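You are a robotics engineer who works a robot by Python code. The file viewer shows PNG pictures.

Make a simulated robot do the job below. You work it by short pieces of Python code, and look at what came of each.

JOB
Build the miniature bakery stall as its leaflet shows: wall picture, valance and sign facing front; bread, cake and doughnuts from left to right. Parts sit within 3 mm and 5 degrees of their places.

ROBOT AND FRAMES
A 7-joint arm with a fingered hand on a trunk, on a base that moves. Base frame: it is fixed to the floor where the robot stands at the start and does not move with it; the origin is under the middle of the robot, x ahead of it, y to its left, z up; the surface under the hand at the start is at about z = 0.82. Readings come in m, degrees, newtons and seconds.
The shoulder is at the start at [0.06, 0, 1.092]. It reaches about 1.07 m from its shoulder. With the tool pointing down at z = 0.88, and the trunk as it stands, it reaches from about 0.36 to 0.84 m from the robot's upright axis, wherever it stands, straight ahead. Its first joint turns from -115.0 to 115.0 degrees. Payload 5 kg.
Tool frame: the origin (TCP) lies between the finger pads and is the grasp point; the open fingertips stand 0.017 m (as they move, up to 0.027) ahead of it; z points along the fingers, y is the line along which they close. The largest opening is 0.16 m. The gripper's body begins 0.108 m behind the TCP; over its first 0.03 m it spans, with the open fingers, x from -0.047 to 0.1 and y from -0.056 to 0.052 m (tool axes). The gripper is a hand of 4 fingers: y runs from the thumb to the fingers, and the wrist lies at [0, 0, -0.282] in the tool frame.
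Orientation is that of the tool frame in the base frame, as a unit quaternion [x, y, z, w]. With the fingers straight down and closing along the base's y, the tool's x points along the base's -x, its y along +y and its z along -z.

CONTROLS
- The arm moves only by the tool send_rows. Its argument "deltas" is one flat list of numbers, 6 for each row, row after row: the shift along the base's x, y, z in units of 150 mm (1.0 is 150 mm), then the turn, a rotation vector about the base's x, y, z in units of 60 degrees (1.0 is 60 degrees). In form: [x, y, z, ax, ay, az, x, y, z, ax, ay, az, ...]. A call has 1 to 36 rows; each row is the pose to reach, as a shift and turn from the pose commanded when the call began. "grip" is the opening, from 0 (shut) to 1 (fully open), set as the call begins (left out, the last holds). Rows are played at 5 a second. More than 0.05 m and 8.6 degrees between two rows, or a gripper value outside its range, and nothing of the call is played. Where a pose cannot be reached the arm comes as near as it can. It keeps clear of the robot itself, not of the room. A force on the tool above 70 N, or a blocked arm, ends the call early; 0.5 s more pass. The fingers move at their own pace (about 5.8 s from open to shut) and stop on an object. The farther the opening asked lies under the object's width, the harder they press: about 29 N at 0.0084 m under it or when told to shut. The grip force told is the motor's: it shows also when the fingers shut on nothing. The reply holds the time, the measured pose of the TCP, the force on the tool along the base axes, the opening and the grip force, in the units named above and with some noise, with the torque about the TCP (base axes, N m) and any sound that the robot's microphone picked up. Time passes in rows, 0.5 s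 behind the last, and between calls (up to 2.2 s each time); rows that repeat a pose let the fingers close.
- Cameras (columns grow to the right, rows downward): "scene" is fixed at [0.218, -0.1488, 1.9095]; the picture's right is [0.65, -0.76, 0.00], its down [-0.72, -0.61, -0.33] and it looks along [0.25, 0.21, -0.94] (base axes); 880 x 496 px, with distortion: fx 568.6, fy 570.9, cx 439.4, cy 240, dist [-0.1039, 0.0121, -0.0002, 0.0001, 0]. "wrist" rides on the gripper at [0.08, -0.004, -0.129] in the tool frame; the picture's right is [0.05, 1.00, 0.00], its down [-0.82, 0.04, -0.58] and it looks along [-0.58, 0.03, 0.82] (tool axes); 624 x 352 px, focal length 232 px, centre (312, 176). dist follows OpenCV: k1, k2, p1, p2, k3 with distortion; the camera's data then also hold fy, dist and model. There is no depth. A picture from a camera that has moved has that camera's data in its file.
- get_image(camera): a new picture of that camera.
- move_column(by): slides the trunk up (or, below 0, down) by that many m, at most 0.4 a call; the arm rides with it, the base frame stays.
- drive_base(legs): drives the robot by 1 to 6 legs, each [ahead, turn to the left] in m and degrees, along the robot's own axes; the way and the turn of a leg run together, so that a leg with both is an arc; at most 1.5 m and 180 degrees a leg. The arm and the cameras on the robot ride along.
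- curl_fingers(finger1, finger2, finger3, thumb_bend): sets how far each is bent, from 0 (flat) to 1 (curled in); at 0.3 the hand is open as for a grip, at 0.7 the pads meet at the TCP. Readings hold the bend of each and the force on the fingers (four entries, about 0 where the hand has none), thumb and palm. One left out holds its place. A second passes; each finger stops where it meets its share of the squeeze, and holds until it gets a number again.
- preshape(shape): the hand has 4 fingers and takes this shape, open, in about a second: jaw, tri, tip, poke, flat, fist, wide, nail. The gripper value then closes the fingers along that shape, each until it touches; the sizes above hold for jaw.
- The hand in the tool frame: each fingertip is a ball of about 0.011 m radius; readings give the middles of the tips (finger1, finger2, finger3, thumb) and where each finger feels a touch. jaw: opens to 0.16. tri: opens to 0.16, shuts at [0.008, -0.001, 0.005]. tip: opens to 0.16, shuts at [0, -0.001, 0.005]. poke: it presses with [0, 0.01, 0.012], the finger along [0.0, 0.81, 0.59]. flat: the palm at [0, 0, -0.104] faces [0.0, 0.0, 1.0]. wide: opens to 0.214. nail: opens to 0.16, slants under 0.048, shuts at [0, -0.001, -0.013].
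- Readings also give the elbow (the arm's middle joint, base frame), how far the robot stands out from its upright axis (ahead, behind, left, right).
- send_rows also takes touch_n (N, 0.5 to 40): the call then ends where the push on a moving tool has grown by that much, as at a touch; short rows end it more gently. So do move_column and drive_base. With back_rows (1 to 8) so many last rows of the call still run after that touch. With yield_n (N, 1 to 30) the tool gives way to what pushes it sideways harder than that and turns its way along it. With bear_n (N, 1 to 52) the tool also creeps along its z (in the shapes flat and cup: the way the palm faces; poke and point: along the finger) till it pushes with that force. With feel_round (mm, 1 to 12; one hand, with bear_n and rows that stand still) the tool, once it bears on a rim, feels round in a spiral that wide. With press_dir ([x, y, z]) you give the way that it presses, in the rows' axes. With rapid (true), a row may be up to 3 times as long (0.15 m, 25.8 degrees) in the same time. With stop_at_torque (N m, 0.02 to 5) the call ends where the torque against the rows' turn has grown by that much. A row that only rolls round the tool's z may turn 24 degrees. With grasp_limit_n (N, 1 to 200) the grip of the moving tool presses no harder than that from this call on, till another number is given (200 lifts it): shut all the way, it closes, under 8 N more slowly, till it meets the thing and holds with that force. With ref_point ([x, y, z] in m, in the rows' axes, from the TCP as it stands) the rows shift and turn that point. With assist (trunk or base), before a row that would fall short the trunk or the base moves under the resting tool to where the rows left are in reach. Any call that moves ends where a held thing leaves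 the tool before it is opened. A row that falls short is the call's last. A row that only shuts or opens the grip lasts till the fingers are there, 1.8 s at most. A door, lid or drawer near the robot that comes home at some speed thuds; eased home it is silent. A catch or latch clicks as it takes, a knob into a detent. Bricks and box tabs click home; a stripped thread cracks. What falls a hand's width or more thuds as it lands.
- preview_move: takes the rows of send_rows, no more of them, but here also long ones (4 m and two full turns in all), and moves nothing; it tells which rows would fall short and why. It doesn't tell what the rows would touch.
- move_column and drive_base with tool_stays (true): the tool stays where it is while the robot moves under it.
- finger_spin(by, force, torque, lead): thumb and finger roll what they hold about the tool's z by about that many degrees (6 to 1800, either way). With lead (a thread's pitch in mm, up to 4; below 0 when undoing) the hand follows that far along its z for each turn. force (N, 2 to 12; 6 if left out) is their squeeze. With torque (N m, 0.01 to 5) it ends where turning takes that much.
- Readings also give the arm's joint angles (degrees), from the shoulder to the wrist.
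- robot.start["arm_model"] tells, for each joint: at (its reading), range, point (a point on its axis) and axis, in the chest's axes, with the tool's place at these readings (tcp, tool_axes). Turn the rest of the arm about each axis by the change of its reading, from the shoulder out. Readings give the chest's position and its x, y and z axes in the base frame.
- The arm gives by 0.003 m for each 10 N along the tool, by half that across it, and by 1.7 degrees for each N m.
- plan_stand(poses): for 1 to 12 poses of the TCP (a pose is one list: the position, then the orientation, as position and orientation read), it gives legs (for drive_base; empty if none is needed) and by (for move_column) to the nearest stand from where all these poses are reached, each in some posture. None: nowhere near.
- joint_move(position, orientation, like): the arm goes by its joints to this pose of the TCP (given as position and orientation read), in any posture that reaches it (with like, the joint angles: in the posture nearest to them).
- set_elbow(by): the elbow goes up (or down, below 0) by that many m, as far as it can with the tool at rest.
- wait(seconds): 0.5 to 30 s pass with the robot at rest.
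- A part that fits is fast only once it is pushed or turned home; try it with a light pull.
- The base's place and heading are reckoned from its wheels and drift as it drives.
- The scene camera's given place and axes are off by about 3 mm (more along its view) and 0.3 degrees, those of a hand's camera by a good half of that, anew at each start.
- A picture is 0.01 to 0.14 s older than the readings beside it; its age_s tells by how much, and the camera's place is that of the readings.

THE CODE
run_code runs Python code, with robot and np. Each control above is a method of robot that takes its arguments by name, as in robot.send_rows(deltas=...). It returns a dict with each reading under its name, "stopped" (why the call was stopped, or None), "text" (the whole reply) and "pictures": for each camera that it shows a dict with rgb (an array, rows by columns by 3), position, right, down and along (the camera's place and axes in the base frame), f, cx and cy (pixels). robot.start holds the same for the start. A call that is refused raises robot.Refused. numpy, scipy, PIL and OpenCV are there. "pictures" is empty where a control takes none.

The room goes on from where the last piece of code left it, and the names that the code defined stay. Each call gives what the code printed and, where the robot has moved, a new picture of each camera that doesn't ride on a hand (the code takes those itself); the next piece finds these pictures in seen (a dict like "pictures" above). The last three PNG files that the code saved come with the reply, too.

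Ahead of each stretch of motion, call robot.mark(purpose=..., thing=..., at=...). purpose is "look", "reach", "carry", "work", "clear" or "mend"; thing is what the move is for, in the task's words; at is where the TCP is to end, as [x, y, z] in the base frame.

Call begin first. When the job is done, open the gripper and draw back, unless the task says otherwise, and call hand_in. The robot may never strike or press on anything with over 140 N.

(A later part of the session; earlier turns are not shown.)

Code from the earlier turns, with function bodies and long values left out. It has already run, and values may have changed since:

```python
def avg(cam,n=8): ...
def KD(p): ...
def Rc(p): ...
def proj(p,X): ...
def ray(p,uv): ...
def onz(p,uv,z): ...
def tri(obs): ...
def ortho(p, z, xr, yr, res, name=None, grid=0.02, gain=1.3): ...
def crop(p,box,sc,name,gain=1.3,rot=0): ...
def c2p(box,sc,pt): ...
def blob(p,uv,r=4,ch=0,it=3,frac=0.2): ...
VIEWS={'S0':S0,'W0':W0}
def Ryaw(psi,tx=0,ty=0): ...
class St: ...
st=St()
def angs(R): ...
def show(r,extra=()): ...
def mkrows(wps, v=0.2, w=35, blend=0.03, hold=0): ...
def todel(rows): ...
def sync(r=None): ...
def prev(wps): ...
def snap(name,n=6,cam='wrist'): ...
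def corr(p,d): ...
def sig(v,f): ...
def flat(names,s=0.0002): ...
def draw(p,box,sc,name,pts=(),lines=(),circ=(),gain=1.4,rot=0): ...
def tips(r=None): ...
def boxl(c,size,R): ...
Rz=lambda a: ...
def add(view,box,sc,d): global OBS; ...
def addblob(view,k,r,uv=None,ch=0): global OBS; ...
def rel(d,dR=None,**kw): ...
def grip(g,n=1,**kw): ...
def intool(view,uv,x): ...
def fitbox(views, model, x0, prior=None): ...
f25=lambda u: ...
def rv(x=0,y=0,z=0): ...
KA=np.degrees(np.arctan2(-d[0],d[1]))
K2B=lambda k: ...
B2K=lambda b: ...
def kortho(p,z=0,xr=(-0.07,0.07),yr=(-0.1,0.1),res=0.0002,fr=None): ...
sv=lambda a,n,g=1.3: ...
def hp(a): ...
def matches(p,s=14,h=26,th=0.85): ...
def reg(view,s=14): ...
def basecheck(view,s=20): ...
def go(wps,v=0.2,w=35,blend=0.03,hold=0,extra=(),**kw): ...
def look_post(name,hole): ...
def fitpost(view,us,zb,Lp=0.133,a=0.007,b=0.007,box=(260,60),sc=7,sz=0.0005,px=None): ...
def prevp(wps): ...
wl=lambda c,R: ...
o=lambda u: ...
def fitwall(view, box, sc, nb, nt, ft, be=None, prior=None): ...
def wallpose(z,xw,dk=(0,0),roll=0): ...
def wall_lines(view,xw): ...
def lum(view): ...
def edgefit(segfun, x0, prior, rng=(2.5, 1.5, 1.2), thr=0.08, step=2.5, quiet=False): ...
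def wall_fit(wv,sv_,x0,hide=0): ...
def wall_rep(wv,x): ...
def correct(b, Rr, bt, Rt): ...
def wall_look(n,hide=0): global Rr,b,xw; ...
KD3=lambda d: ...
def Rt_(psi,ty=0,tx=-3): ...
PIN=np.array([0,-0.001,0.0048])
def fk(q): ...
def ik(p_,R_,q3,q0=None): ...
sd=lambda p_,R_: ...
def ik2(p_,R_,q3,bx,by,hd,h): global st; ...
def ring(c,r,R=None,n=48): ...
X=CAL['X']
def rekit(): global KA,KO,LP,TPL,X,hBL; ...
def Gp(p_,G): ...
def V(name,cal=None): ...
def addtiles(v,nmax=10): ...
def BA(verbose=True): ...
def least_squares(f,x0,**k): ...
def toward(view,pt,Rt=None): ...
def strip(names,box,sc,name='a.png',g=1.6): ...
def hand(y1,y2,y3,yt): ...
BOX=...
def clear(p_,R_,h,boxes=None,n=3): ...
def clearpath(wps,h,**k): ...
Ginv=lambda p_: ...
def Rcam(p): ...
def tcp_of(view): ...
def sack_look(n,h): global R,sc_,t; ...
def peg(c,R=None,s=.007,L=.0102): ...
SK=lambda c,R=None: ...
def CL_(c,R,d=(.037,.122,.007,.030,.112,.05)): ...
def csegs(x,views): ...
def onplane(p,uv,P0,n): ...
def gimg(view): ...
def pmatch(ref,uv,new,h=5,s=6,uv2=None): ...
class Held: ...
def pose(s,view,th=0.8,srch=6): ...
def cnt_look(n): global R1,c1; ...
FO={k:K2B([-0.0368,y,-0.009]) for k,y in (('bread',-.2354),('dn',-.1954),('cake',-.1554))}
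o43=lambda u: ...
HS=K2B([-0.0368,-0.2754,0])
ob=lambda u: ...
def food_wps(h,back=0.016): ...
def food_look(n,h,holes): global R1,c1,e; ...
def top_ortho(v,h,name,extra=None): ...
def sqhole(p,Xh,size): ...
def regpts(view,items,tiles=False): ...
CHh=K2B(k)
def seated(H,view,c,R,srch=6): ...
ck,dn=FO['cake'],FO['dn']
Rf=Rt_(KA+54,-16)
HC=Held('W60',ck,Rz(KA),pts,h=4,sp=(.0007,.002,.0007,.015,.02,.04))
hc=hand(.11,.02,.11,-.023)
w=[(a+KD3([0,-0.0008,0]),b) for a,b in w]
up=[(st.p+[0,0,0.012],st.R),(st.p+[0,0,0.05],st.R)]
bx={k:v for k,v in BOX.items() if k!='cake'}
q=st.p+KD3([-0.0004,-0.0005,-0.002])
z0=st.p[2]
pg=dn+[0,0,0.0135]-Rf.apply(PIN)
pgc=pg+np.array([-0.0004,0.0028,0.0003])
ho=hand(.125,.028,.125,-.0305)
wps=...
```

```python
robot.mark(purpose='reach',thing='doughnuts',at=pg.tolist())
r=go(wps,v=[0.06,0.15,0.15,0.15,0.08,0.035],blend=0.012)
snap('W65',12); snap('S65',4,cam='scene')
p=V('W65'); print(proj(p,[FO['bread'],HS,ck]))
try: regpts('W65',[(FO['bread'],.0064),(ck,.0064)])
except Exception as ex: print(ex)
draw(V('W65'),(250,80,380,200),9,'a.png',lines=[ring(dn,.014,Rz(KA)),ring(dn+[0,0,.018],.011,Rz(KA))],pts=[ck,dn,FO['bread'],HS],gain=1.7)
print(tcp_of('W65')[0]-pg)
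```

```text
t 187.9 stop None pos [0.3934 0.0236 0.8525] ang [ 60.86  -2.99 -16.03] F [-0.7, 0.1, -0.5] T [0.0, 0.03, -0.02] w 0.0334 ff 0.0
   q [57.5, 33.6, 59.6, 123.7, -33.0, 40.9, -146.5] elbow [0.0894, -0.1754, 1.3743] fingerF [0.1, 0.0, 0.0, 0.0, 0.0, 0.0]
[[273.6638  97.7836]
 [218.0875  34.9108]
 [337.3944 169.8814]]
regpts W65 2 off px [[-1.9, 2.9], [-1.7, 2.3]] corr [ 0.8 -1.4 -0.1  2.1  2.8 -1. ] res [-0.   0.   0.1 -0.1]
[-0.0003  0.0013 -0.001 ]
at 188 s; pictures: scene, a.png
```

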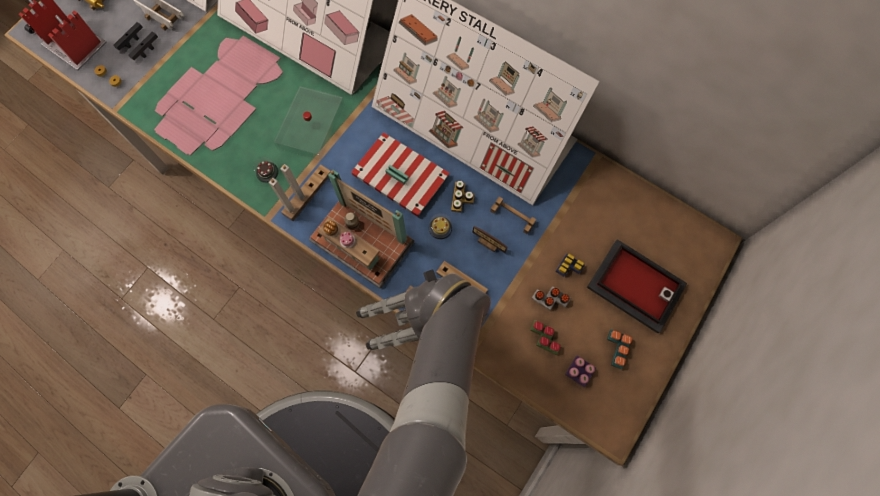

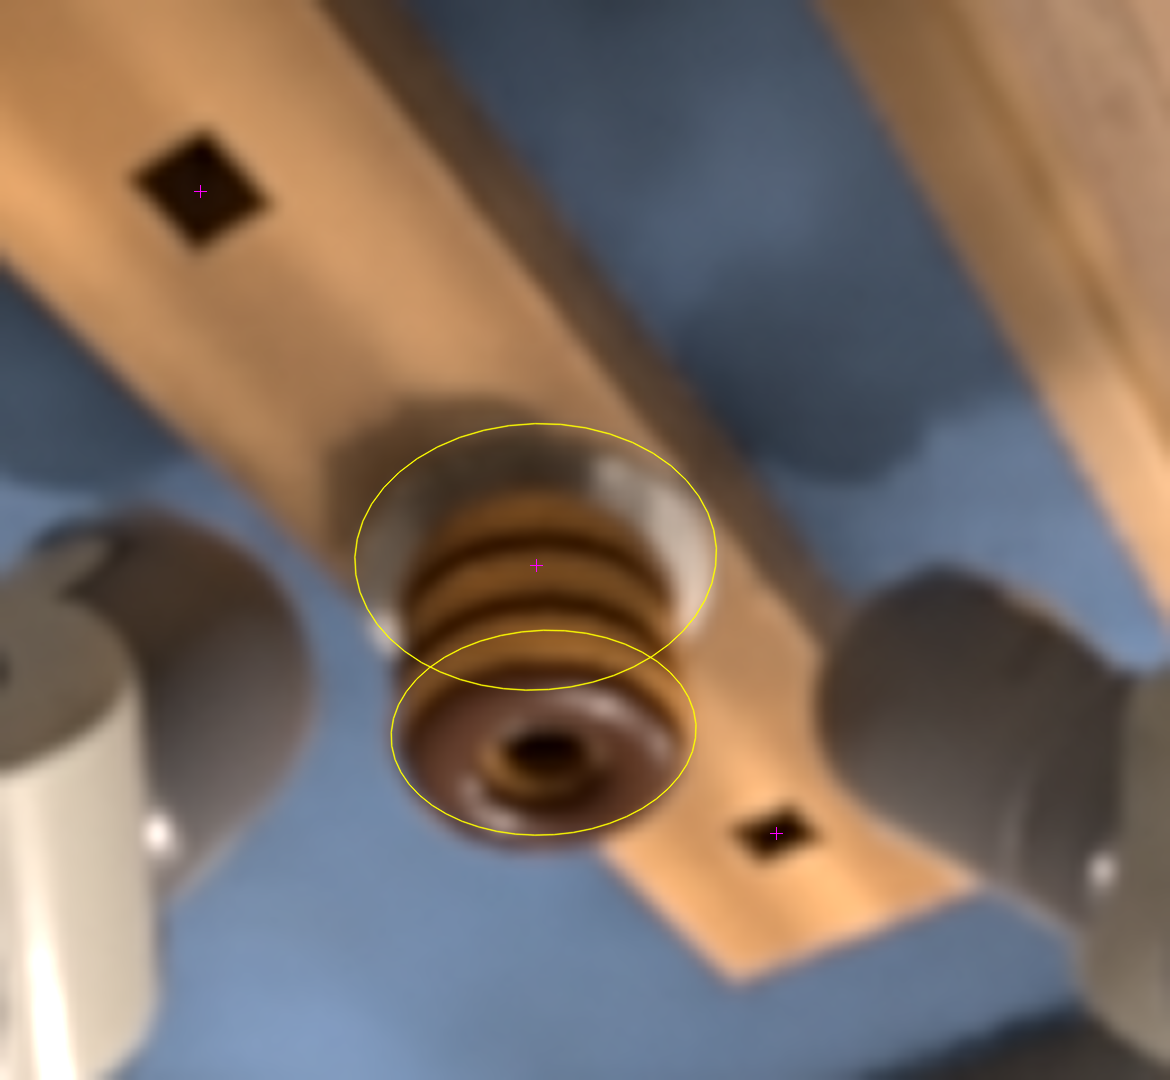

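```python
regpts('W65',[(FO['bread'],.0064),(ck,.0064),(HS,.0085)]); print(tcp_of('W65')[0]-pg)
q,_=toward('W65',pg+[0,0,0.0003]+Rf.apply([0,0.0004,0]))
r=go([(q,st.R)],v=0.02)
snap('W66',12); regpts('W66',[(FO['bread'],.0064),(ck,.0064),(HS,.0085)]); print(tcp_of('W66')[0]-pg)
t,R=tcp_of('W66'); print('dn axis in tool',R.inv().apply(dn+[0,0,0.0135]-t))
draw(V('W66'),(260,100,360,190),11,'a.png',lines=[ring(dn,.014,Rz(KA)),ring(dn+[0,0,.018],.011,Rz(KA))],pts=[ck,dn,FO['bread'],HS],gain=1.7)
```

```text
regpts W65 3 off px [[-1.9, 2.9], [-1.7, 2.3], [-2.3, 3.4]] corr [ 0.7 -1.6  0.1  1.3  3.4 -0.8] res [-0.1  0.   0.1 -0.   0.   0. ]
[-0.0002  0.0014 -0.0012]
t 188.6 stop None pos [0.3931 0.0211 0.8542] ang [ 60.86  -2.99 -16.03] F [-0.5, 0.2, -1.3] T [-0.02, 0.01, 0.01] w 0.0334 ff 0.0
   q [58.0, 33.4, 59.9, 123.6, -33.0, 41.2, -146.9] elbow [0.0895, -0.1765, 1.3747] fingerF [0.1, 0.0, 0.1, 0.0, 0.0, 0.0]
regpts W66 3 off px [[-0.4, 1.4], [-0.3, 1.8], [-0.9, 0.8]] corr [-0.  -1.   1.2  2.   1.5 -2.8] res [-0.1 -0.   0.1 -0.1  0.   0. ]
[-0.0003 -0.0004  0.0004]
dn axis in tool [-0.0004 -0.0011  0.0054]
at 189 s; pictures: scene, a.png
```

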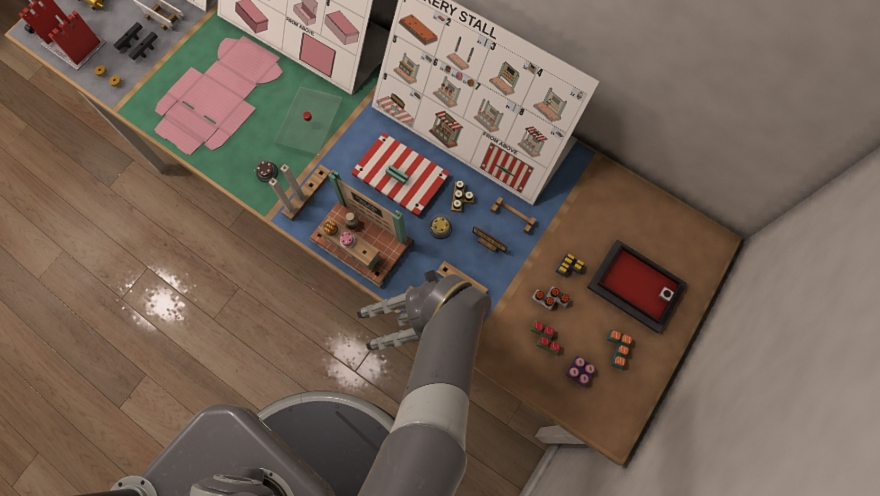

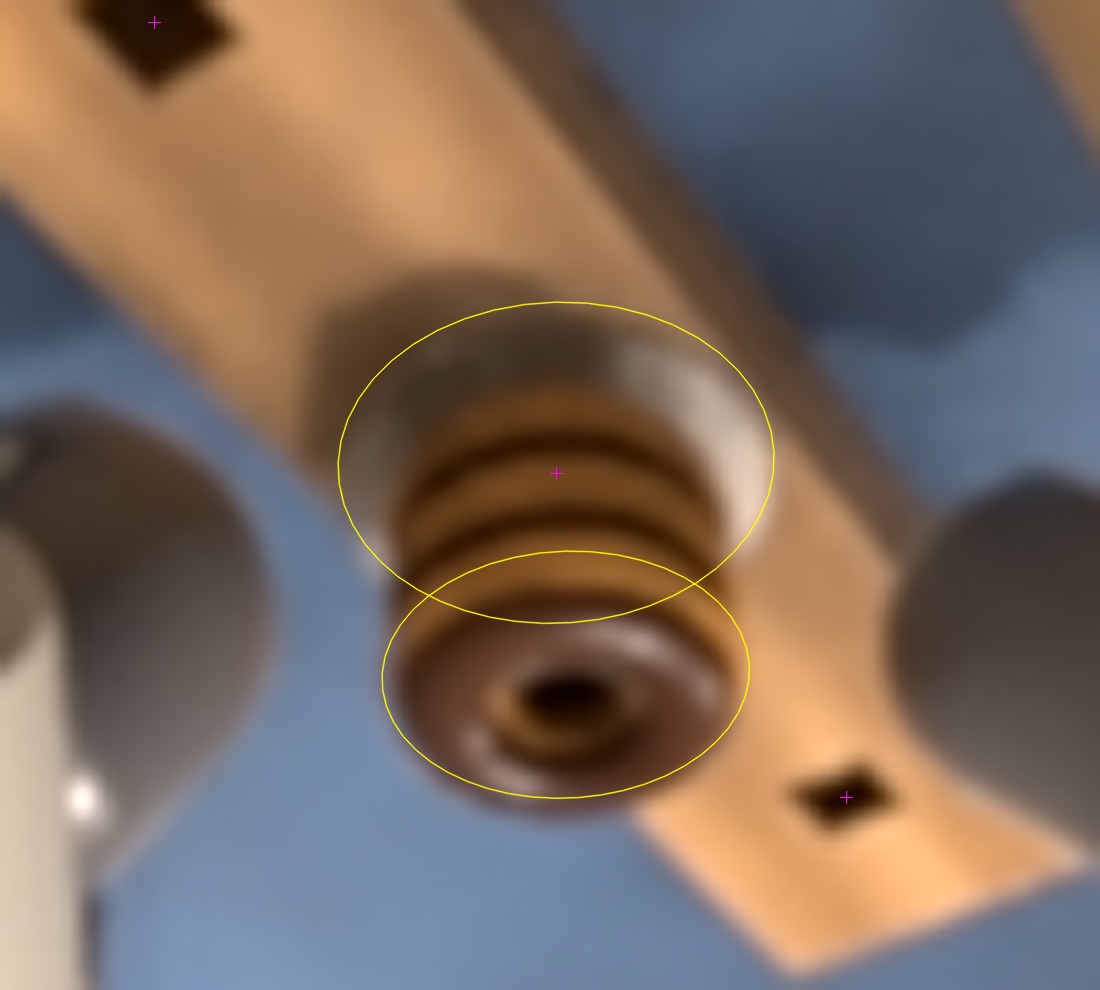

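```python
t,R=tcp_of('W66'); ax=R.apply([1,0,0]); ax[2]=0; ax/=np.linalg.norm(ax); ay=np.cross([0,0,1],ax)
pts=np.array([dn+[0,0,0.0185],dn+ax*0.0095+[0,0,0.0085],dn+ax*0.0095+[0,0,0.015],dn+ax*0.0095+[0,0,0.012]])
HD=Held('W66',dn,Rz(KA),pts,h=[7,9,9,12],sp=(.0007,.002,.0007,.015,.02,.04)); HF=HD
r=grip(0,1,grasp_limit_n=8)
snap('W67',12); regpts('W67',[(FO['bread'],.0064),(HS,.0085)]); c1,R1=HF.pose('W67',0.7); print(np.round((B2K(c1)-B2K(dn))*1e3,1),np.round((R1*Rz(-KA)).as_rotvec(degrees=True),1))
print([l for l in st.last['text'].split('\n') if l.startswith('touch')])
draw(V('W67'),(260,100,360,190),11,'a.png',lines=[ring(c1,.014,R1),ring(c1+R1.apply([0,0,.018]),.011,R1)],pts=pts,gain=1.7)
```

```text
t 190.1 stop None pos [0.3933 0.0213 0.854 ] ang [ 60.86  -2.99 -16.03] F [-0.1, 0.6, -0.1] T [0.0, -0.02, 0.01] w 0.0185 ff 7.9
   q [58.0, 33.4, 59.9, 123.6, -33.0, 41.2, -146.8] elbow [0.0895, -0.1765, 1.3747] fingerF [0.0, 7.2, 0.0, 0.0, 7.3, 0.0]
   fingertips [[0.0306, 0.1135, -0.0054], [-0.0008, 0.0187, 0.0058], [-0.0299, 0.1098, -0.0032], [0.0007, -0.0207, 0.0043]]
regpts W67 2 off px [[-0.4, 1.3], [-0.9, 0.7]] corr [-0.  -0.9  1.2  1.   0.6 -0.7] res [ 0.  -0.1 -0.   0.1]
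track 3 / 4 slip mm [-0.4  1.3 -0.3] deg [ 0.4 -0.1  0.4] rms 0.05
[-0.5  1.1  0.4] [-0.  -0.2 -0.6]
['touch: [-, [0.0002, 0.0107, 0.0052], -, [-0.0004, -0.0114, 0.0053]]']
at 190 s; pictures: scene, a.png
```

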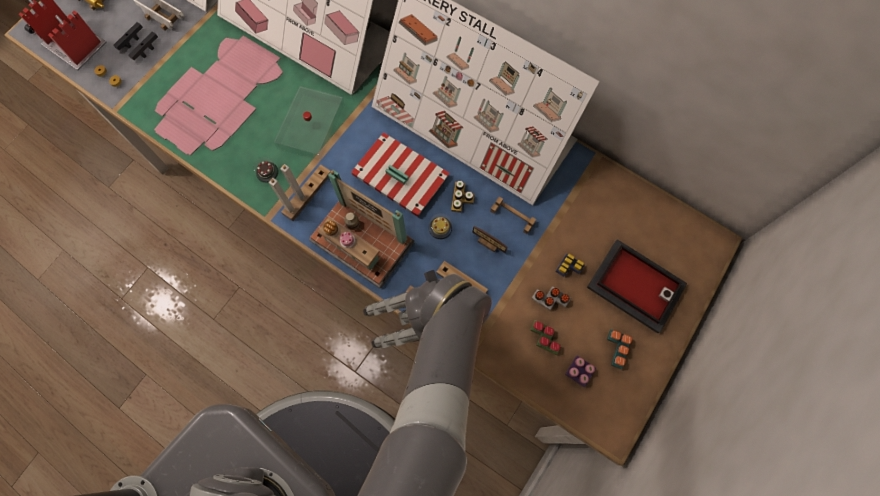

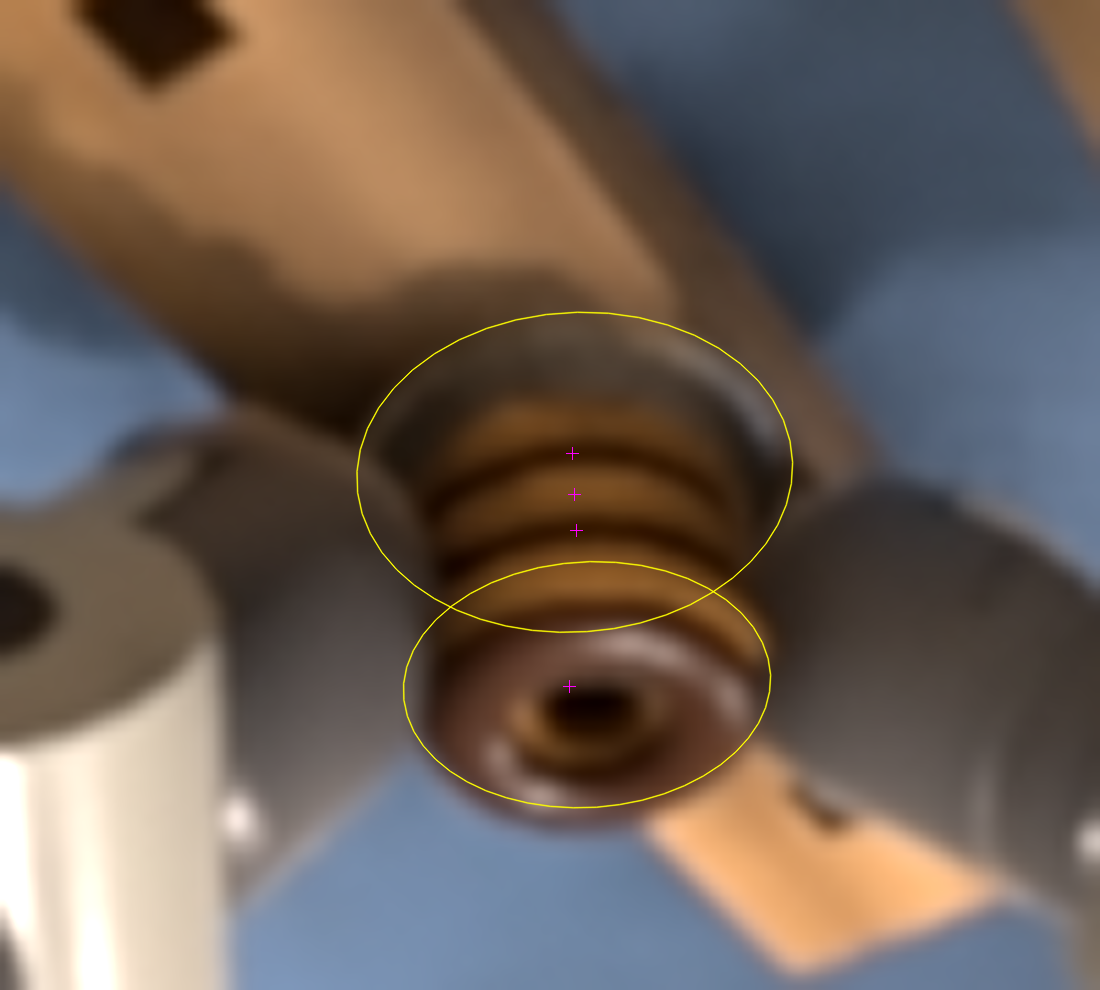

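```python
w=food_wps(CHh[2]); off=KD3([-0.0003,-0.0008,0]); pn,Rn=w[-1]
w=[(w[0][0]+KD3([0,-0.01,0]),Rn),(pn+off+KD3([-0.005,-0.012,0.021]),Rn),(pn+off+[0,0,0.016],Rn),(pn+off+[0,0,0.010],Rn)]
up=[(st.p+[0,0,0.012],st.R),(st.p+[0,0,0.045],st.R)]
bx={k:v for k,v in BOX.items() if k!='dn'}
print(clearpath(up+w,hc,boxes=bx), st.p-tcp_of('W67')[0])
robot.mark(purpose='carry',thing='doughnuts',at=(pn-[0,0,0.0115]).tolist())
r=go(up+w,v=[0.02,0.08,0.12,0.12,0.05,0.03],blend=0.01)
food_look(68,CHh[2],[(CHh[2],.0064)])
```

```text
[(5.8, ('pBR', 'th')), (5.9, ('tray', 'th')), (11.4, ('cake', 'f2')), (15.8, ('table', 'th'))] [-0.0004  0.0019  0.0015]
t 193.6 stop None pos [0.3862 0.1742 0.9376] ang [ 61.65  -3.08 -16.16] F [-0.1, 0.5, -0.4] T [0.04, -0.01, 0.0] w 0.0184 ff 7.8
   q [45.5, 24.0, 68.1, 120.0, -26.4, 47.9, -135.2] elbow [0.083, -0.095, 1.4102] fingerF [0.1, 7.2, 0.0, 0.0, 7.2, 0.0]
regpts W68 7 off px [[-0.7, -0.6]] corr [ 0.4  0.   1.4 -0.8  0.7  0.4] res [-0. -0.]
track 4 / 4 slip mm [-0.4  1.3 -0.3] deg [ 0.2 -0.1 -0.2] rms 0.06
peg tip - hole mm [ 0.  -1.2 16.3] rot [ 0.3 -0.1  1. ]
at 194 s; pictures: scene, a.png
```

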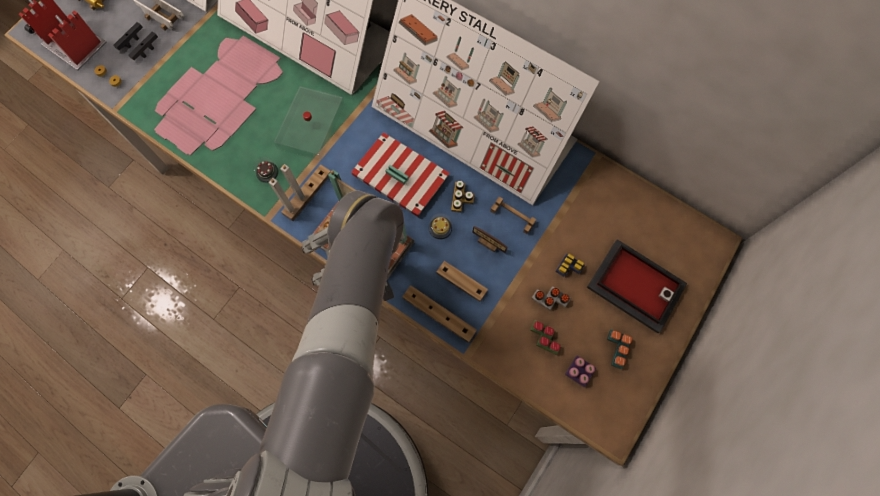

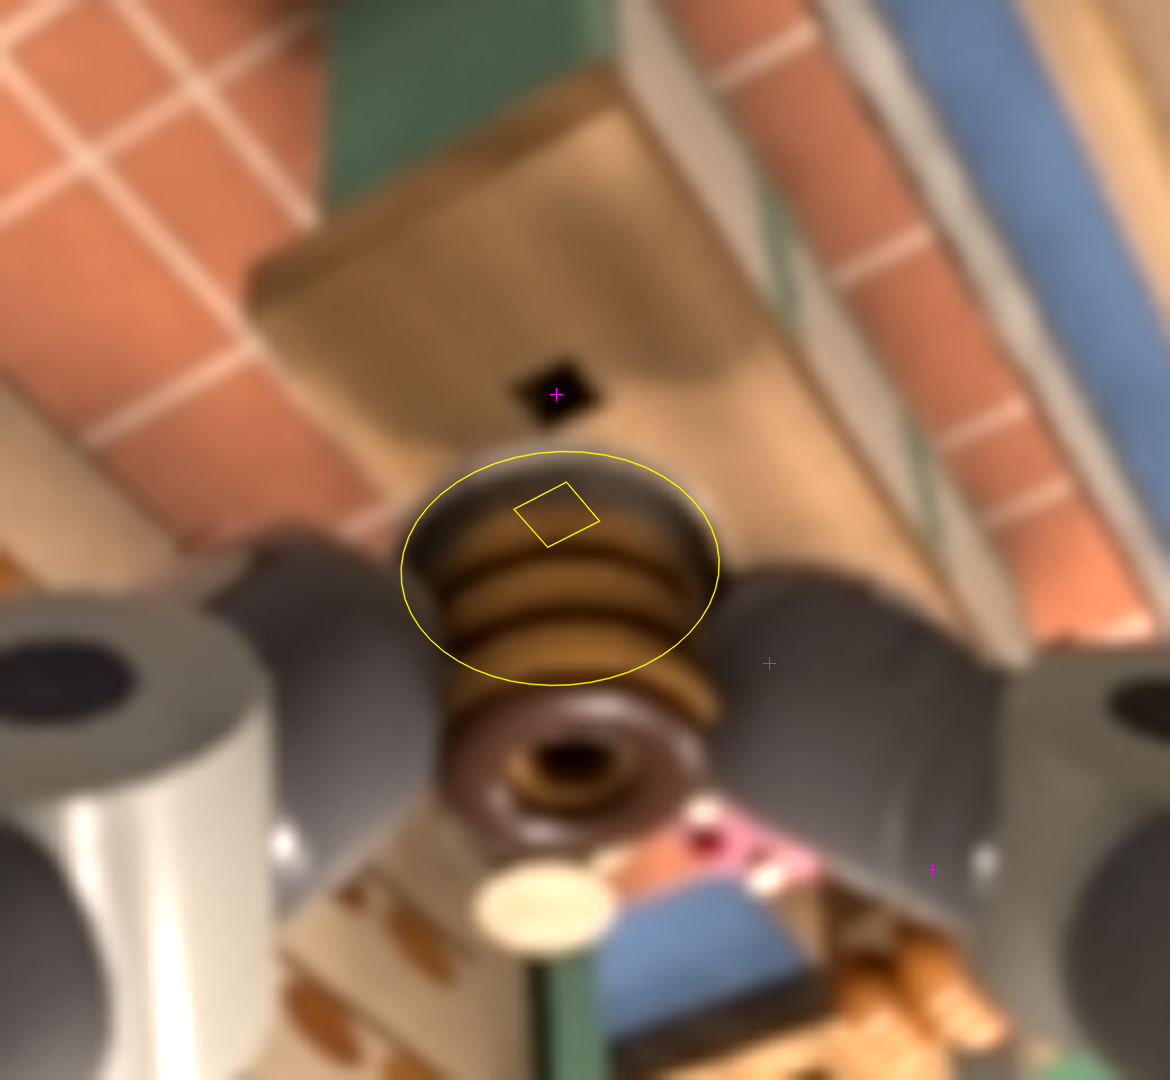

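```python
q=st.p+KD3([-0.0001,0.0015,-0.011]); z0=st.p[2]; Rq=Rz(-0.8)*st.R
r=go([(q,Rq),(q-[0,0,0.014],Rq)],v=[0.024,0.012],touch_n=3,extra=['fingertips'],blend=0.002)
print('went down',z0-st.p[2])
snap('W69',12); reg('W69'); c1,R1=HF.pose('W69',0.7); print(np.round((B2K(c1)-B2K(CHh[2]))*1e3,1),np.round((R1*Rz(-KA)).as_rotvec(degrees=True),1))
draw(V('W69'),(250,80,380,200),9,'a.png',lines=[ring(c1,.014,R1)],pts=CHh,gain=1.7)
```

```text
t 195.9 stop stopped in row 9: the force on the tool changed by as much as was asked; the commanded pose now lies on the row's line, as far along as the tool got pos [0.385  0.1762 0.9172] ang [ 60.59  -3.28 -16.03] F [-0.9, -0.1, 1.5] T [-0.03, -0.01, 0.0] w 0.0185 ff 8.3
   q [42.4, 25.4, 64.9, 121.4, -27.7, 44.2, -131.5] elbow [0.0935, -0.0916, 1.4063] fingerF [0.1, 7.5, 0.1, 0.1, 8.6, 0.0]
   fingertips [[0.0299, 0.0956, 0.0039], [-0.0008, 0.0187, 0.0058], [-0.0306, 0.0945, 0.004], [0.0007, -0.0207, 0.0043]]
went down 0.019864956770047515
reg W69 6 shift mm [-0.7  -1.02  0.  ] corr [ 0.1  0.8  0.2 -1.7 -0.1  0.7] rms 0.17
track 4 / 4 slip mm [-0.4  1.4 -0.4] deg [ 0.1 -0.1 -0.6] rms 0.11
[-0.4  0.5  2.2] [0.4 0.  0.3]
at 196 s; pictures: scene, a.png
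```

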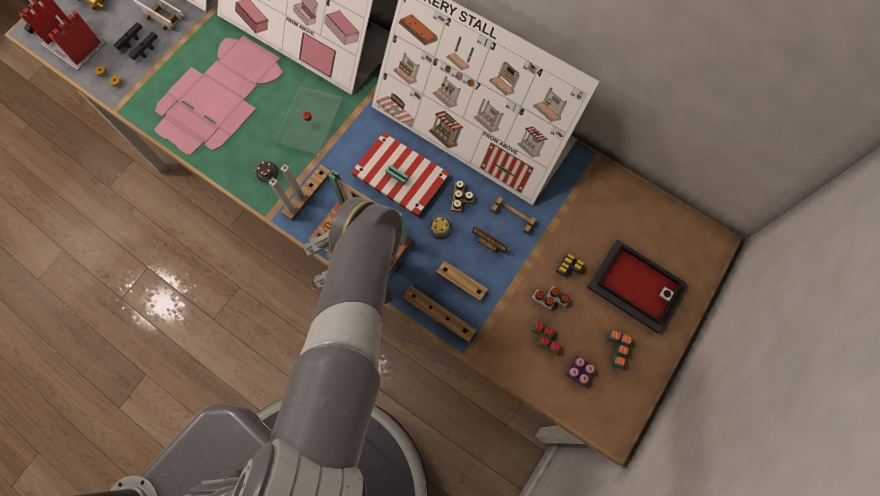

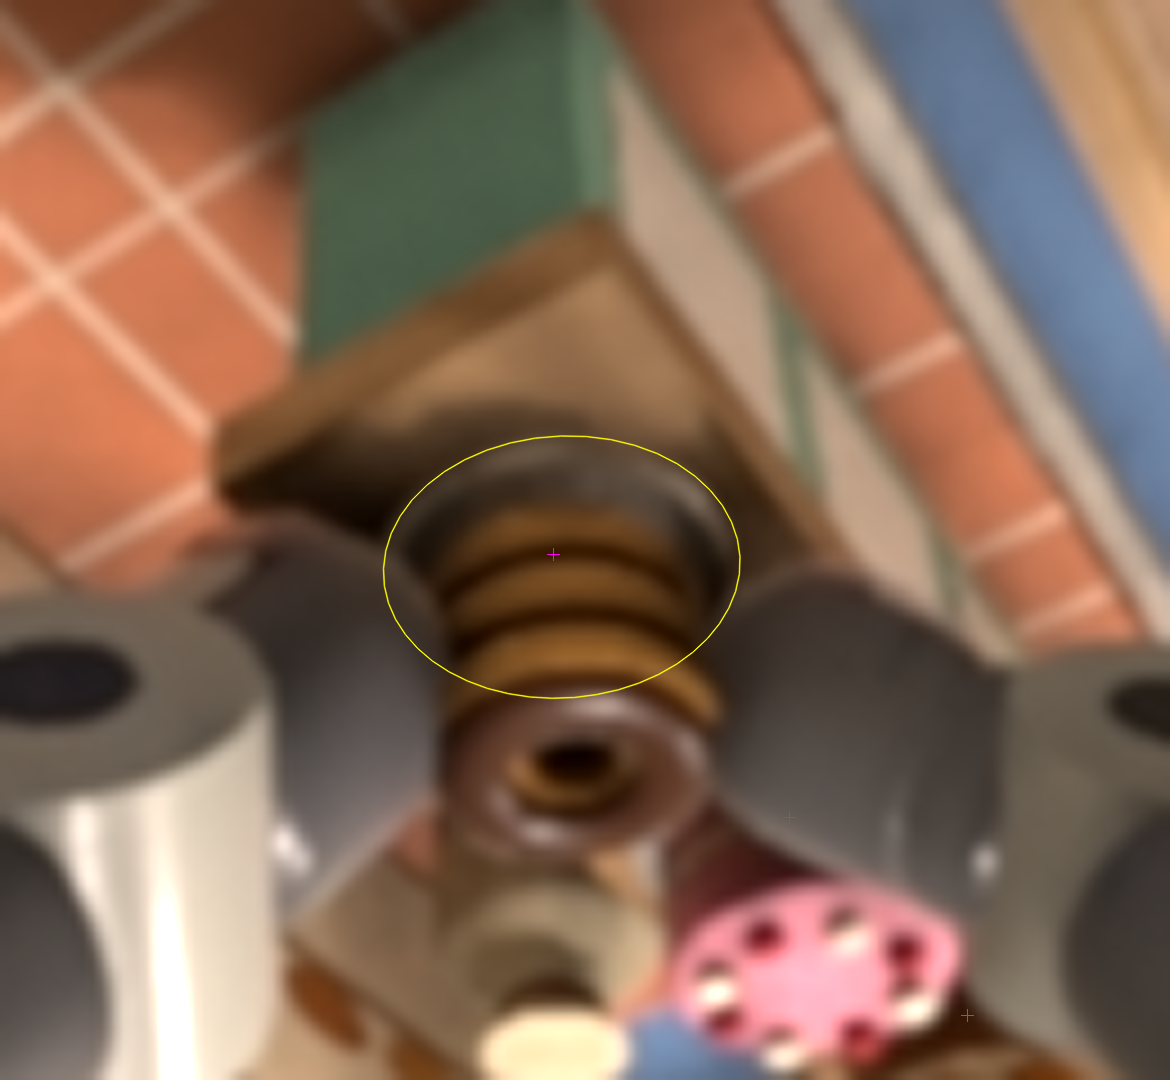

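```python
print(st.last['text'])
from PIL import Image
ims=[np.clip(kortho(V(v),z=0.0515,xr=(-0.056,-0.004),yr=(-0.07,-0.02),res=.0001)*1.7,0,255).astype(np.uint8) for v in ('W68','W69')]
im=np.ascontiguousarray(np.hstack(ims))
for k in range(0,im.shape[0],100): im[k,::4]=(255,255,0)
for k in range(0,im.shape[1],100): im[::4,k]=(255,255,0)
Image.fromarray(im).save('a.png')
print(tcp_of('W68')[0],tcp_of('W69')[0],VIEWS['W68']['cmd'][0],st.p)
t,R=tcp_of('W69'); print(clear(t,R,hand(.095,.0187,.095,-.0207),boxes=bx,n=5))
```

```text
t: 195.9
position: [0.385, 0.1762, 0.9172]
orientation: [-0.496, 0.857, 0.095, 0.106]
force: [-0.9, -0.1, 1.5]
wrist_torque: [-0.03, -0.01, 0.0]
gripper_width: 0.0185
finger_force: 8.3
shape: tip
bend: [0.26, 0.66, 0.27, 0.65]
finger forces: [0.1, 7.5, 0.1, 0.1, 8.6, 0.0]
fingertips: [[0.0299, 0.0956, 0.0039], [-0.0008, 0.0187, 0.0058], [-0.0306, 0.0945, 0.004], [0.0007, -0.0207, 0.0043]]
touch: [-, [-0.0004, 0.0108, 0.0047], -, [-0.0001, -0.013, 0.0067]]
joint angles: [42.4, 25.4, 64.9, 121.4, -27.7, 44.2, -131.5]
elbow: [0.0935, -0.0916, 1.4063]
joints allow a turn about the tool's z of: [340.0, -60.0]
trunk travel left (down, up): [-0.673, 0.317]
robot x, y, heading: [-0.1221, 0.0011, -0.0]
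stands out: [0.578, 0.302, 0.345, 0.345]
chest position: [-0.1234, 0.0003, 1.063]
chest axes: [[1.0, 0.0008, 0.0], [-0.0008, 1.0, 0.0], [0.0, 0.0, 1.0]]
stopped in row 9: the force on the tool changed by as much as was asked; the commanded pose now lies on the row's line, as far along as the tool got
[0.3858 0.1727 0.9373] [0.3853 0.1743 0.9162] [0.385  0.175  0.9371] [0.3847 0.1765 0.9172]
[(2.9, 'counter', 'th'), (5.9, 'cake', 'f2'), (7.3, 'pBR', 'th'), (16.1, 'wall', 'th'), (38.8, 'bread', 'f3')]
at 196 s; pictures: a.png
```

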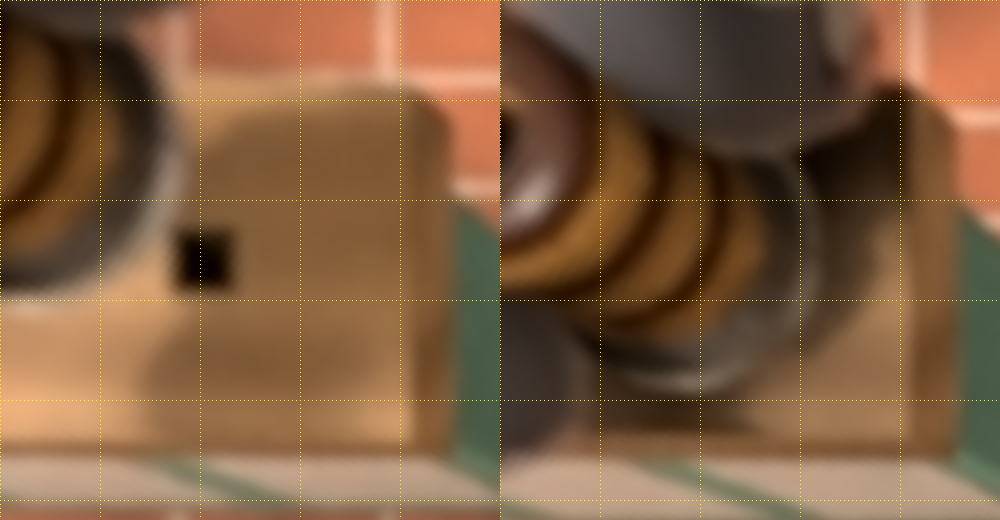

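```python
q=st.p+KD3([0.0004,-0.0005,0.0003]); z0=st.p[2]
r=go([(q,st.R),(q-[0,0,0.0045],st.R)],v=[0.004,0.007],touch_n=3,extra=['touch'],blend=0.0)
print('went down',z0-st.p[2])
snap('W70',12); reg('W70'); c1,R1=HF.pose('W70',0.7); print(np.round((B2K(c1)-B2K(CHh[2]))*1e3,1),np.round((R1*Rz(-KA)).as_rotvec(degrees=True),1))
draw(V('W70'),(250,80,380,200),9,'a.png',lines=[ring(c1,.014,R1)],pts=CHh,gain=1.7)
```

```text
t 197.2 stop stopped in row 4: the force on the tool changed by as much as was asked; the commanded pose now lies on the row's line, as far along as the tool got pos [0.3854 0.1758 0.9172] ang [ 60.59  -3.28 -16.03] F [-0.1, 0.2, 0.8] T [-0.02, 0.01, -0.01] w 0.0185 ff 8.3
   q [42.4, 25.5, 64.9, 121.3, -27.7, 44.3, -131.6] elbow [0.093, -0.0961, 1.4083] fingerF [0.0, 7.6, 0.0, 0.0, 8.4, 0.0]
   touch [None, [0.0004, 0.0109, 0.0051], None, [-0.0004, -0.0126, 0.0069]]
went down 1.9844709249761117e-05
reg W70 7 shift mm [-0.72 -1.03  0.  ] corr [ 0.1  0.6  0.4 -2.7 -1.2  2.9] rms 0.57
track 4 / 4 slip mm [-0.4  1.4 -0.3] deg [ 0.1 -0.1 -0. ] rms 0.05
[0.2 0.1 2. ] [ 0.5  0.2 -0.3]
at 197 s; pictures: scene, a.png
```

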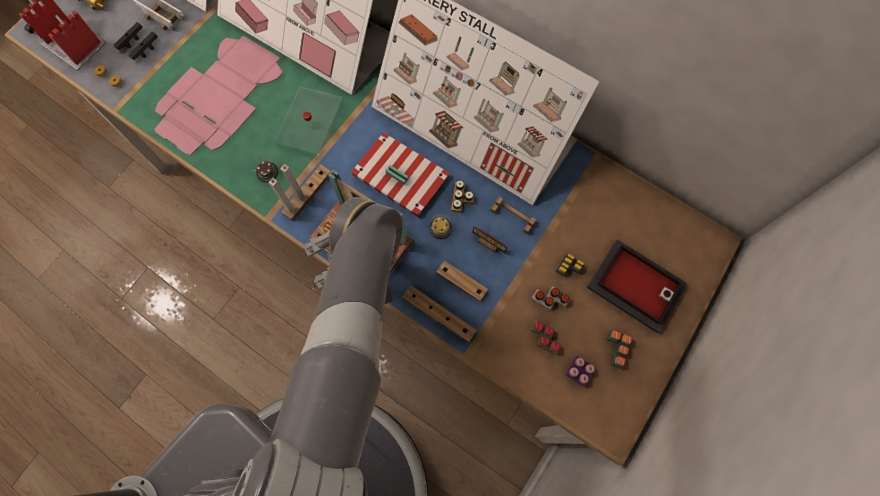

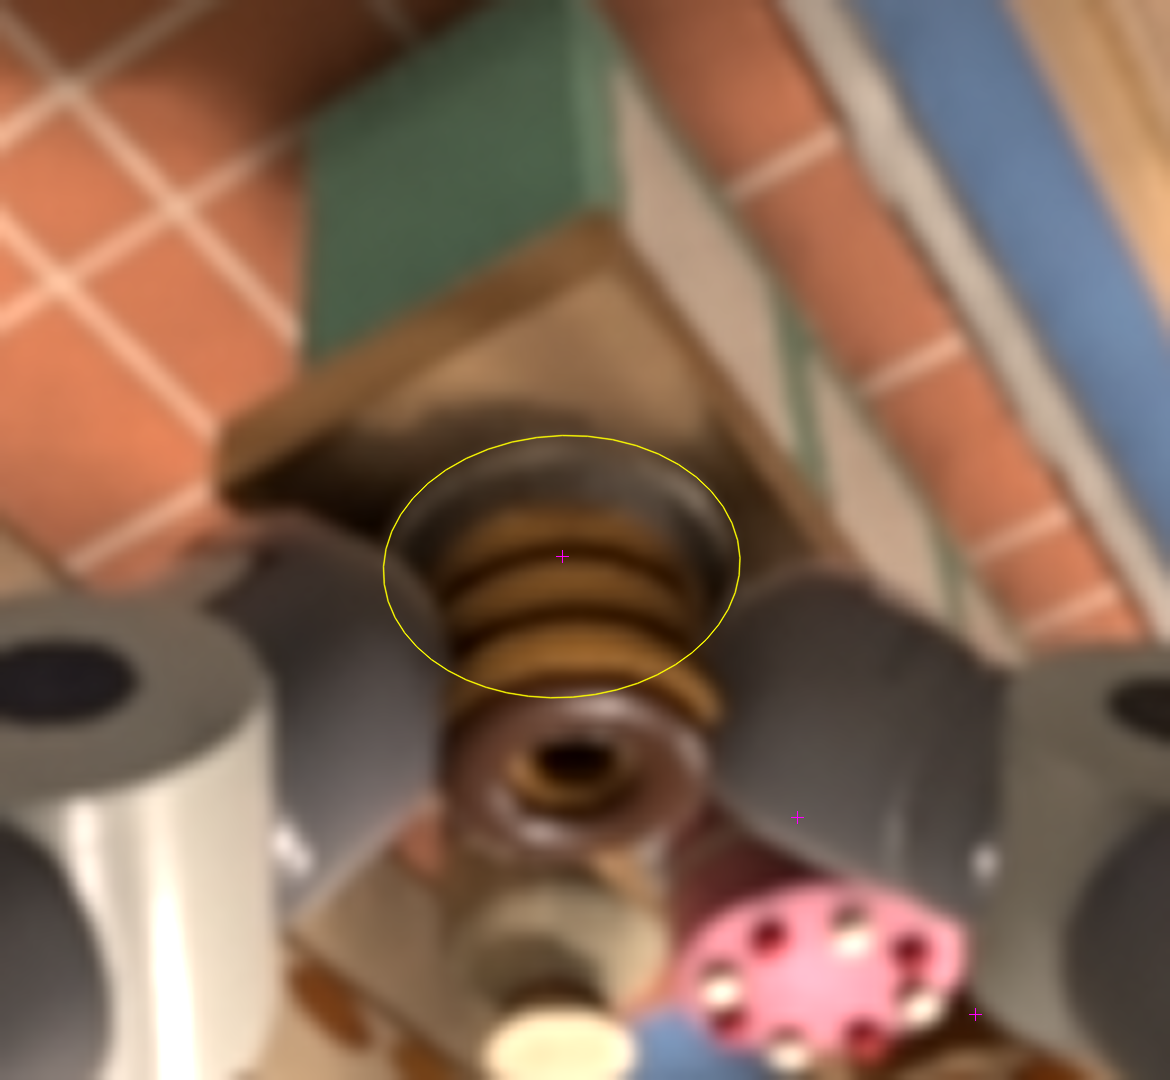

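```python
robot.mark(purpose='clear',thing='doughnuts',at=(st.p+[0,0,0.026]).tolist())
r=grip(0.035,1)
snap('W71',12); reg('W71'); print(seated(HD,'W71',CHh[2],Rz(KA)))
c1,R1=HF.pose('W71',0.7); print(np.round((B2K(c1)-B2K(CHh[2]))*1e3,1),np.round((R1*Rz(-KA)).as_rotvec(degrees=True),1))
h=CHh[2]
draw(V('W71'),(260,100,360,190),11,'a.png',lines=[ring(h,.014,Rz(KA)),ring(h+[0,0,.018],.011,Rz(KA))],pts=CHh,gain=1.7)
```

```text
t 198.7 stop None pos [0.3854 0.1759 0.917 ] ang [ 60.59  -3.28 -16.03] F [0.0, 0.2, 0.1] T [0.01, 0.05, 0.02] w 0.036 ff 0.1
   q [42.4, 25.6, 64.9, 121.3, -27.7, 44.3, -131.6] elbow [0.095, -0.0967, 1.4049] fingerF [0.0, 0.0, 0.1, 0.0, 0.1, 0.0]
   fingertips [[0.03, 0.1227, -0.0143], [-0.0001, 0.0286, 0.0077], [-0.0299, 0.1214, -0.0121], [0.0001, -0.0316, 0.0039]]
reg W71 6 shift mm [-0.82 -1.12  0.  ] corr [ 0.1  0.8  0.3 -1.6 -0.2  0.7] rms 0.17
[(0.0, 0.5, 0.98), (0.75, 0.75, 0.95), (0.0, 0.5, 0.96), (0.25, 0.5, 0.97)]
track 4 / 4 slip mm [0.3 1.4 0.6] deg [-0.7  0.1  0.6] rms 0.12
[-0.4 -0.1  0.9] [ 0.7  1.1 -0.6]
at 199 s; pictures: scene, a.png
```

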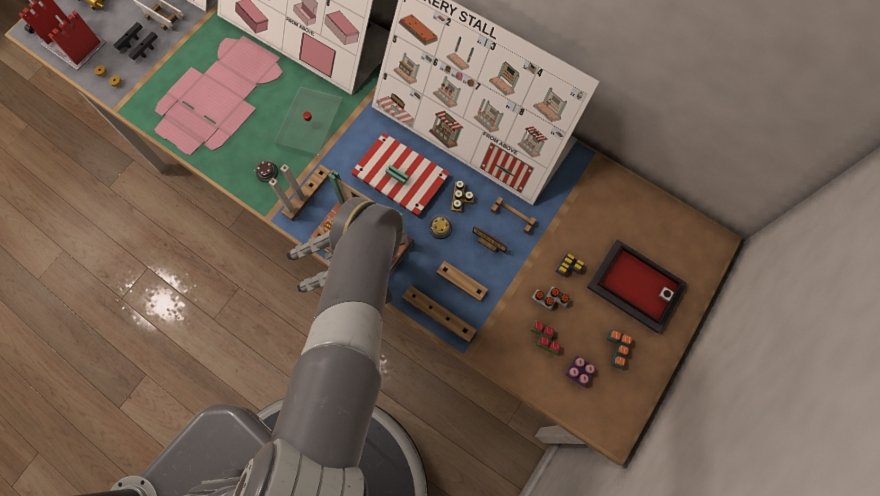

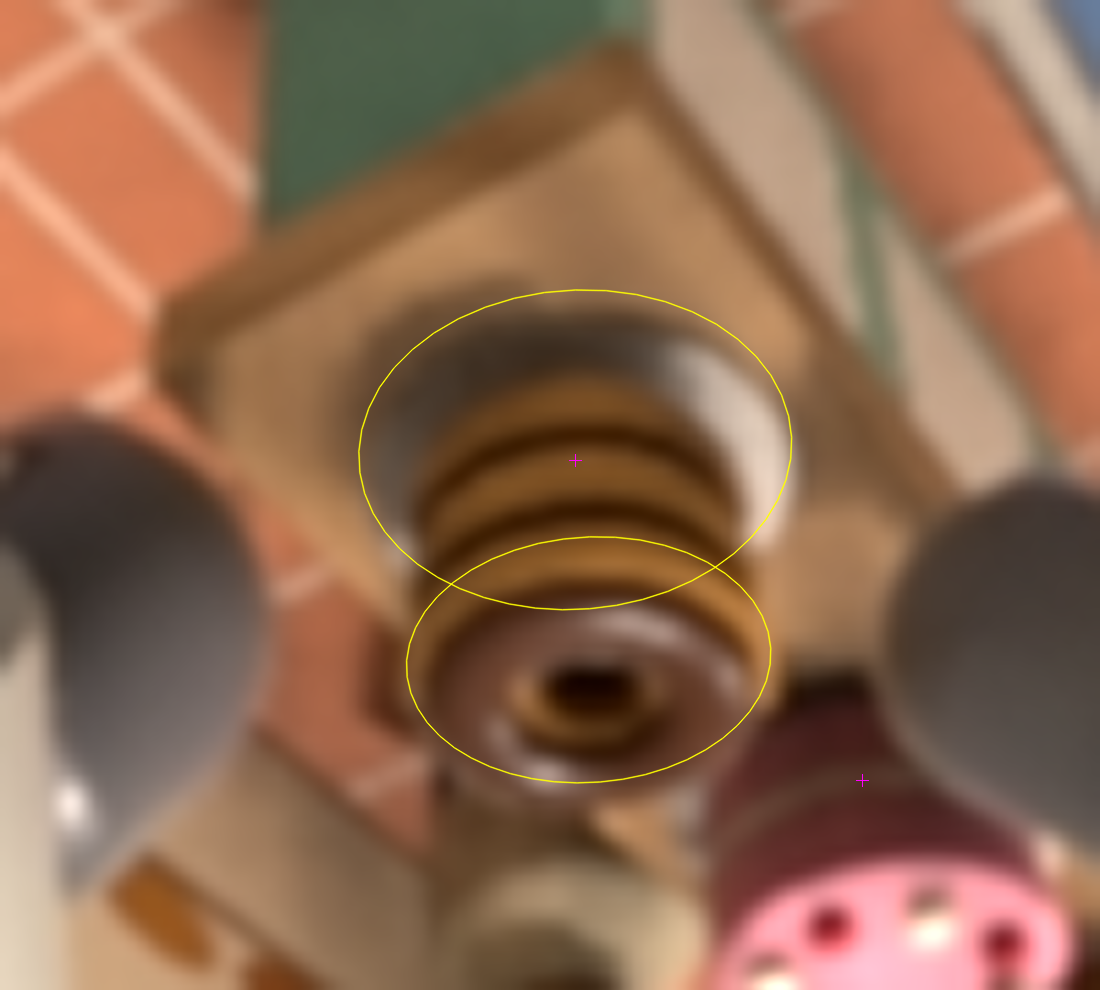

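```python
BOX['dn']=((-0.03,-0.04,0.0515+0.011),(0.024,0.024,0.022))
print({k:np.round(v,4).tolist() for k,v in X.items()})
W1=np.array([0.3985,0.3788,0.8364]); W2=np.array([0.3645,0.376,0.8364])
L=[]
for w_ in (W1,W2): L+=boxl(w_+[0,0,0.0666],[.013,.013,.1332],Rz(KA))
draw(V('S65'),(255,150,345,230),12,'a.png',lines=L,gain=1.6)
Rp_=Ryaw(6.2,-3.2)
pg=np.r_[W2[:2],0.9355]-Rp_.apply(PIN); pgc=pg+[-0.0004,0.0023,0.0005]
wps=[(st.p+[0,0,0.026]+KD3([-0.003,-0.001,0]),st.R),(K2B([-0.055,-0.02,0.135]),Rt_(KA+46,-13)),(K2B([-0.055,0.07,0.168]),Rt_(KA+18,-5)),(pgc+KD3([-0.004,-0.01,0.07]),Rp_),(pgc+[0,0,0.045],Rp_),(pgc,Rp_)]
print(clearpath(wps,ho)); print(clearpath(wps,ho,boxes={k:BOX[k] for k in ('w1','w2','pBL','wall')}))
print(robot.preview_move(deltas=todel(wps))['text'][:400])
```

```text
{'aBL': [0.6072, 0.3328, 0.843], 'aFL': [0.5247, 0.323, 0.8423], 'aFR': [0.5392, 0.1796, 0.8421], 'bread': [0.4002, -0.0183, 0.8547], 'cL': [0.4735, 0.0492, 0.8841], 'cM': [0.4775, 0.0094, 0.884], 'cR': [0.4818, -0.0306, 0.8842], 'cake': [0.3919, 0.0614, 0.8539], 'ccBR': [0.5018, -0.0496, 0.8847], 'ccFR': [0.4657, -0.0529, 0.8843], 'dn': [0.3953, 0.0208, 0.8556], 'g1a': [0.4605, 0.378, 0.9694], 'g1b': [0.459, 0.3918, 0.9694], 'g1c': [0.4734, 0.3932, 0.9694], 'g1d': [0.4747, 0.3797, 0.9693], 'g2a': [0.4265, 0.3742, 0.9694], 'g2b': [0.4249, 0.3889, 0.9693], 'g2c': [0.4396, 0.3901, 0.9692], 'g2d': [0.4412, 0.3758, 0.9692], 'hBL': [0.4463, 0.2956, 0.8444], 'hBR': [0.4615, 0.1522, 0.8444], 'hCL': [0.378, 0.256, 0.8445], 'hCR': [0.3864, 0.1765, 0.8445], 'hFL': [0.3627, 0.2867, 0.8445], 'hFR': [0.3775, 0.1434, 0.8445], 'hS': [0.4229, 0.2508, 0.8445], 'ht-1_-1': [0.4116, 0.2188, 0.8445], 'ht-1_-29': [0.4146, 0.1906, 0.8445], 'ht-1_-57': [0.4178, 0.1622, 0.8444], 'ht-1_-72': [0.4193, 0.1476, 0.8446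], 'ht-1_28': [0.4086, 0.2476, 0.8445], 'ht-1_43': [0.407, 0.2622, 0.8445], 'ht-1_72': [0.4039, 0.2912, 0.8445], 'ht-29_-1': [0.383, 0.2158, 0.8445], 'ht-29_-29': [0.3861, 0.1876, 0.8445], 'ht-29_-57': [0.3892, 0.1593, 0.8445], 'ht-29_-72': [0.3905, 0.1442, 0.8445], 'ht-29_28': [0.3801, 0.2446, 0.8445], 'ht-29_43': [0.3785, 0.2591, 0.8444], 'ht-29_72': [0.3751, 0.2881, 0.8446], 'ht-30_-40': [0.3864, 0.1765, 0.8446], 'ht-30_40': [0.3779, 0.2561, 0.8443], 'ht-42_-72': [0.3775, 0.143, 0.8445], 'ht-42_72': [0.3623, 0.2864, 0.8445], 'ht15_-1': [0.4267, 0.2205, 0.8445], 'ht15_-29': [0.4297, 0.1923, 0.8445], 'ht15_-57': [0.4326, 0.164, 0.8445], 'ht15_-72': [0.4342, 0.149, 0.8445], 'ht15_28': [0.4235, 0.2488, 0.8448], 'ht15_43': [0.422, 0.2637, 0.8446], 'ht15_72': [0.419, 0.2926, 0.8445], 'ht43_-1': [0.4549, 0.2233, 0.8445], 'ht43_-29': [0.4577, 0.1952, 0.8444], 'ht43_-57': [0.4608, 0.1668, 0.8445], 'ht43_-72': [0.4626, 0.1521, 0.8445], 'ht43_28': [0.4518, 0.2521, 0.8445], 'ht43_43': [0.4501, 0.2666, 0.8445], 'ht43_72': [0.4473, 0.2956, 0.8446], 'pg1': [0.4663, 0.3869, 0.9767], 'pg2': [0.4323, 0.3838, 0.9766], 'pw1': [0.3986, 0.3785, 0.9765], 'rk1': [0.4665, 0.3856, 0.8362], 'sack': [0.4036, -0.0583, 0.8789], 'trBL': [0.4048, 0.0813, 0.8329], 'trBR': [0.4181, -0.0752, 0.8358], 'trFR': [0.392, -0.0769, 0.8331], 'w1a': [0.393, 0.3719, 0.9693], 'w1b': [0.3917, 0.3845, 0.9693], 'w1c': [0.4043, 0.3858, 0.9692], 'w1d': [0.4056, 0.3732, 0.9692]}
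[(0.8, ('dn', 'th')), (4.7, ('cake', 'f2')), (4.7, ('pBR', 'th')), (8.0, ('w2', 'th'))]
[(8.0, ('w2', 'th')), (14.6, ('wall', 'th')), (16.7, ('w2', 'f2')), (22.2, ('w1', 'th'))]
every row is in reach
fingertips at the last pose, as now bent (base frame): [[0.321, 0.496, 0.961], [0.361, 0.406, 0.934], [0.38, 0.501, 0.959], [0.367, 0.348, 0.934]]
at 199 s; pictures: scene, a.png
```

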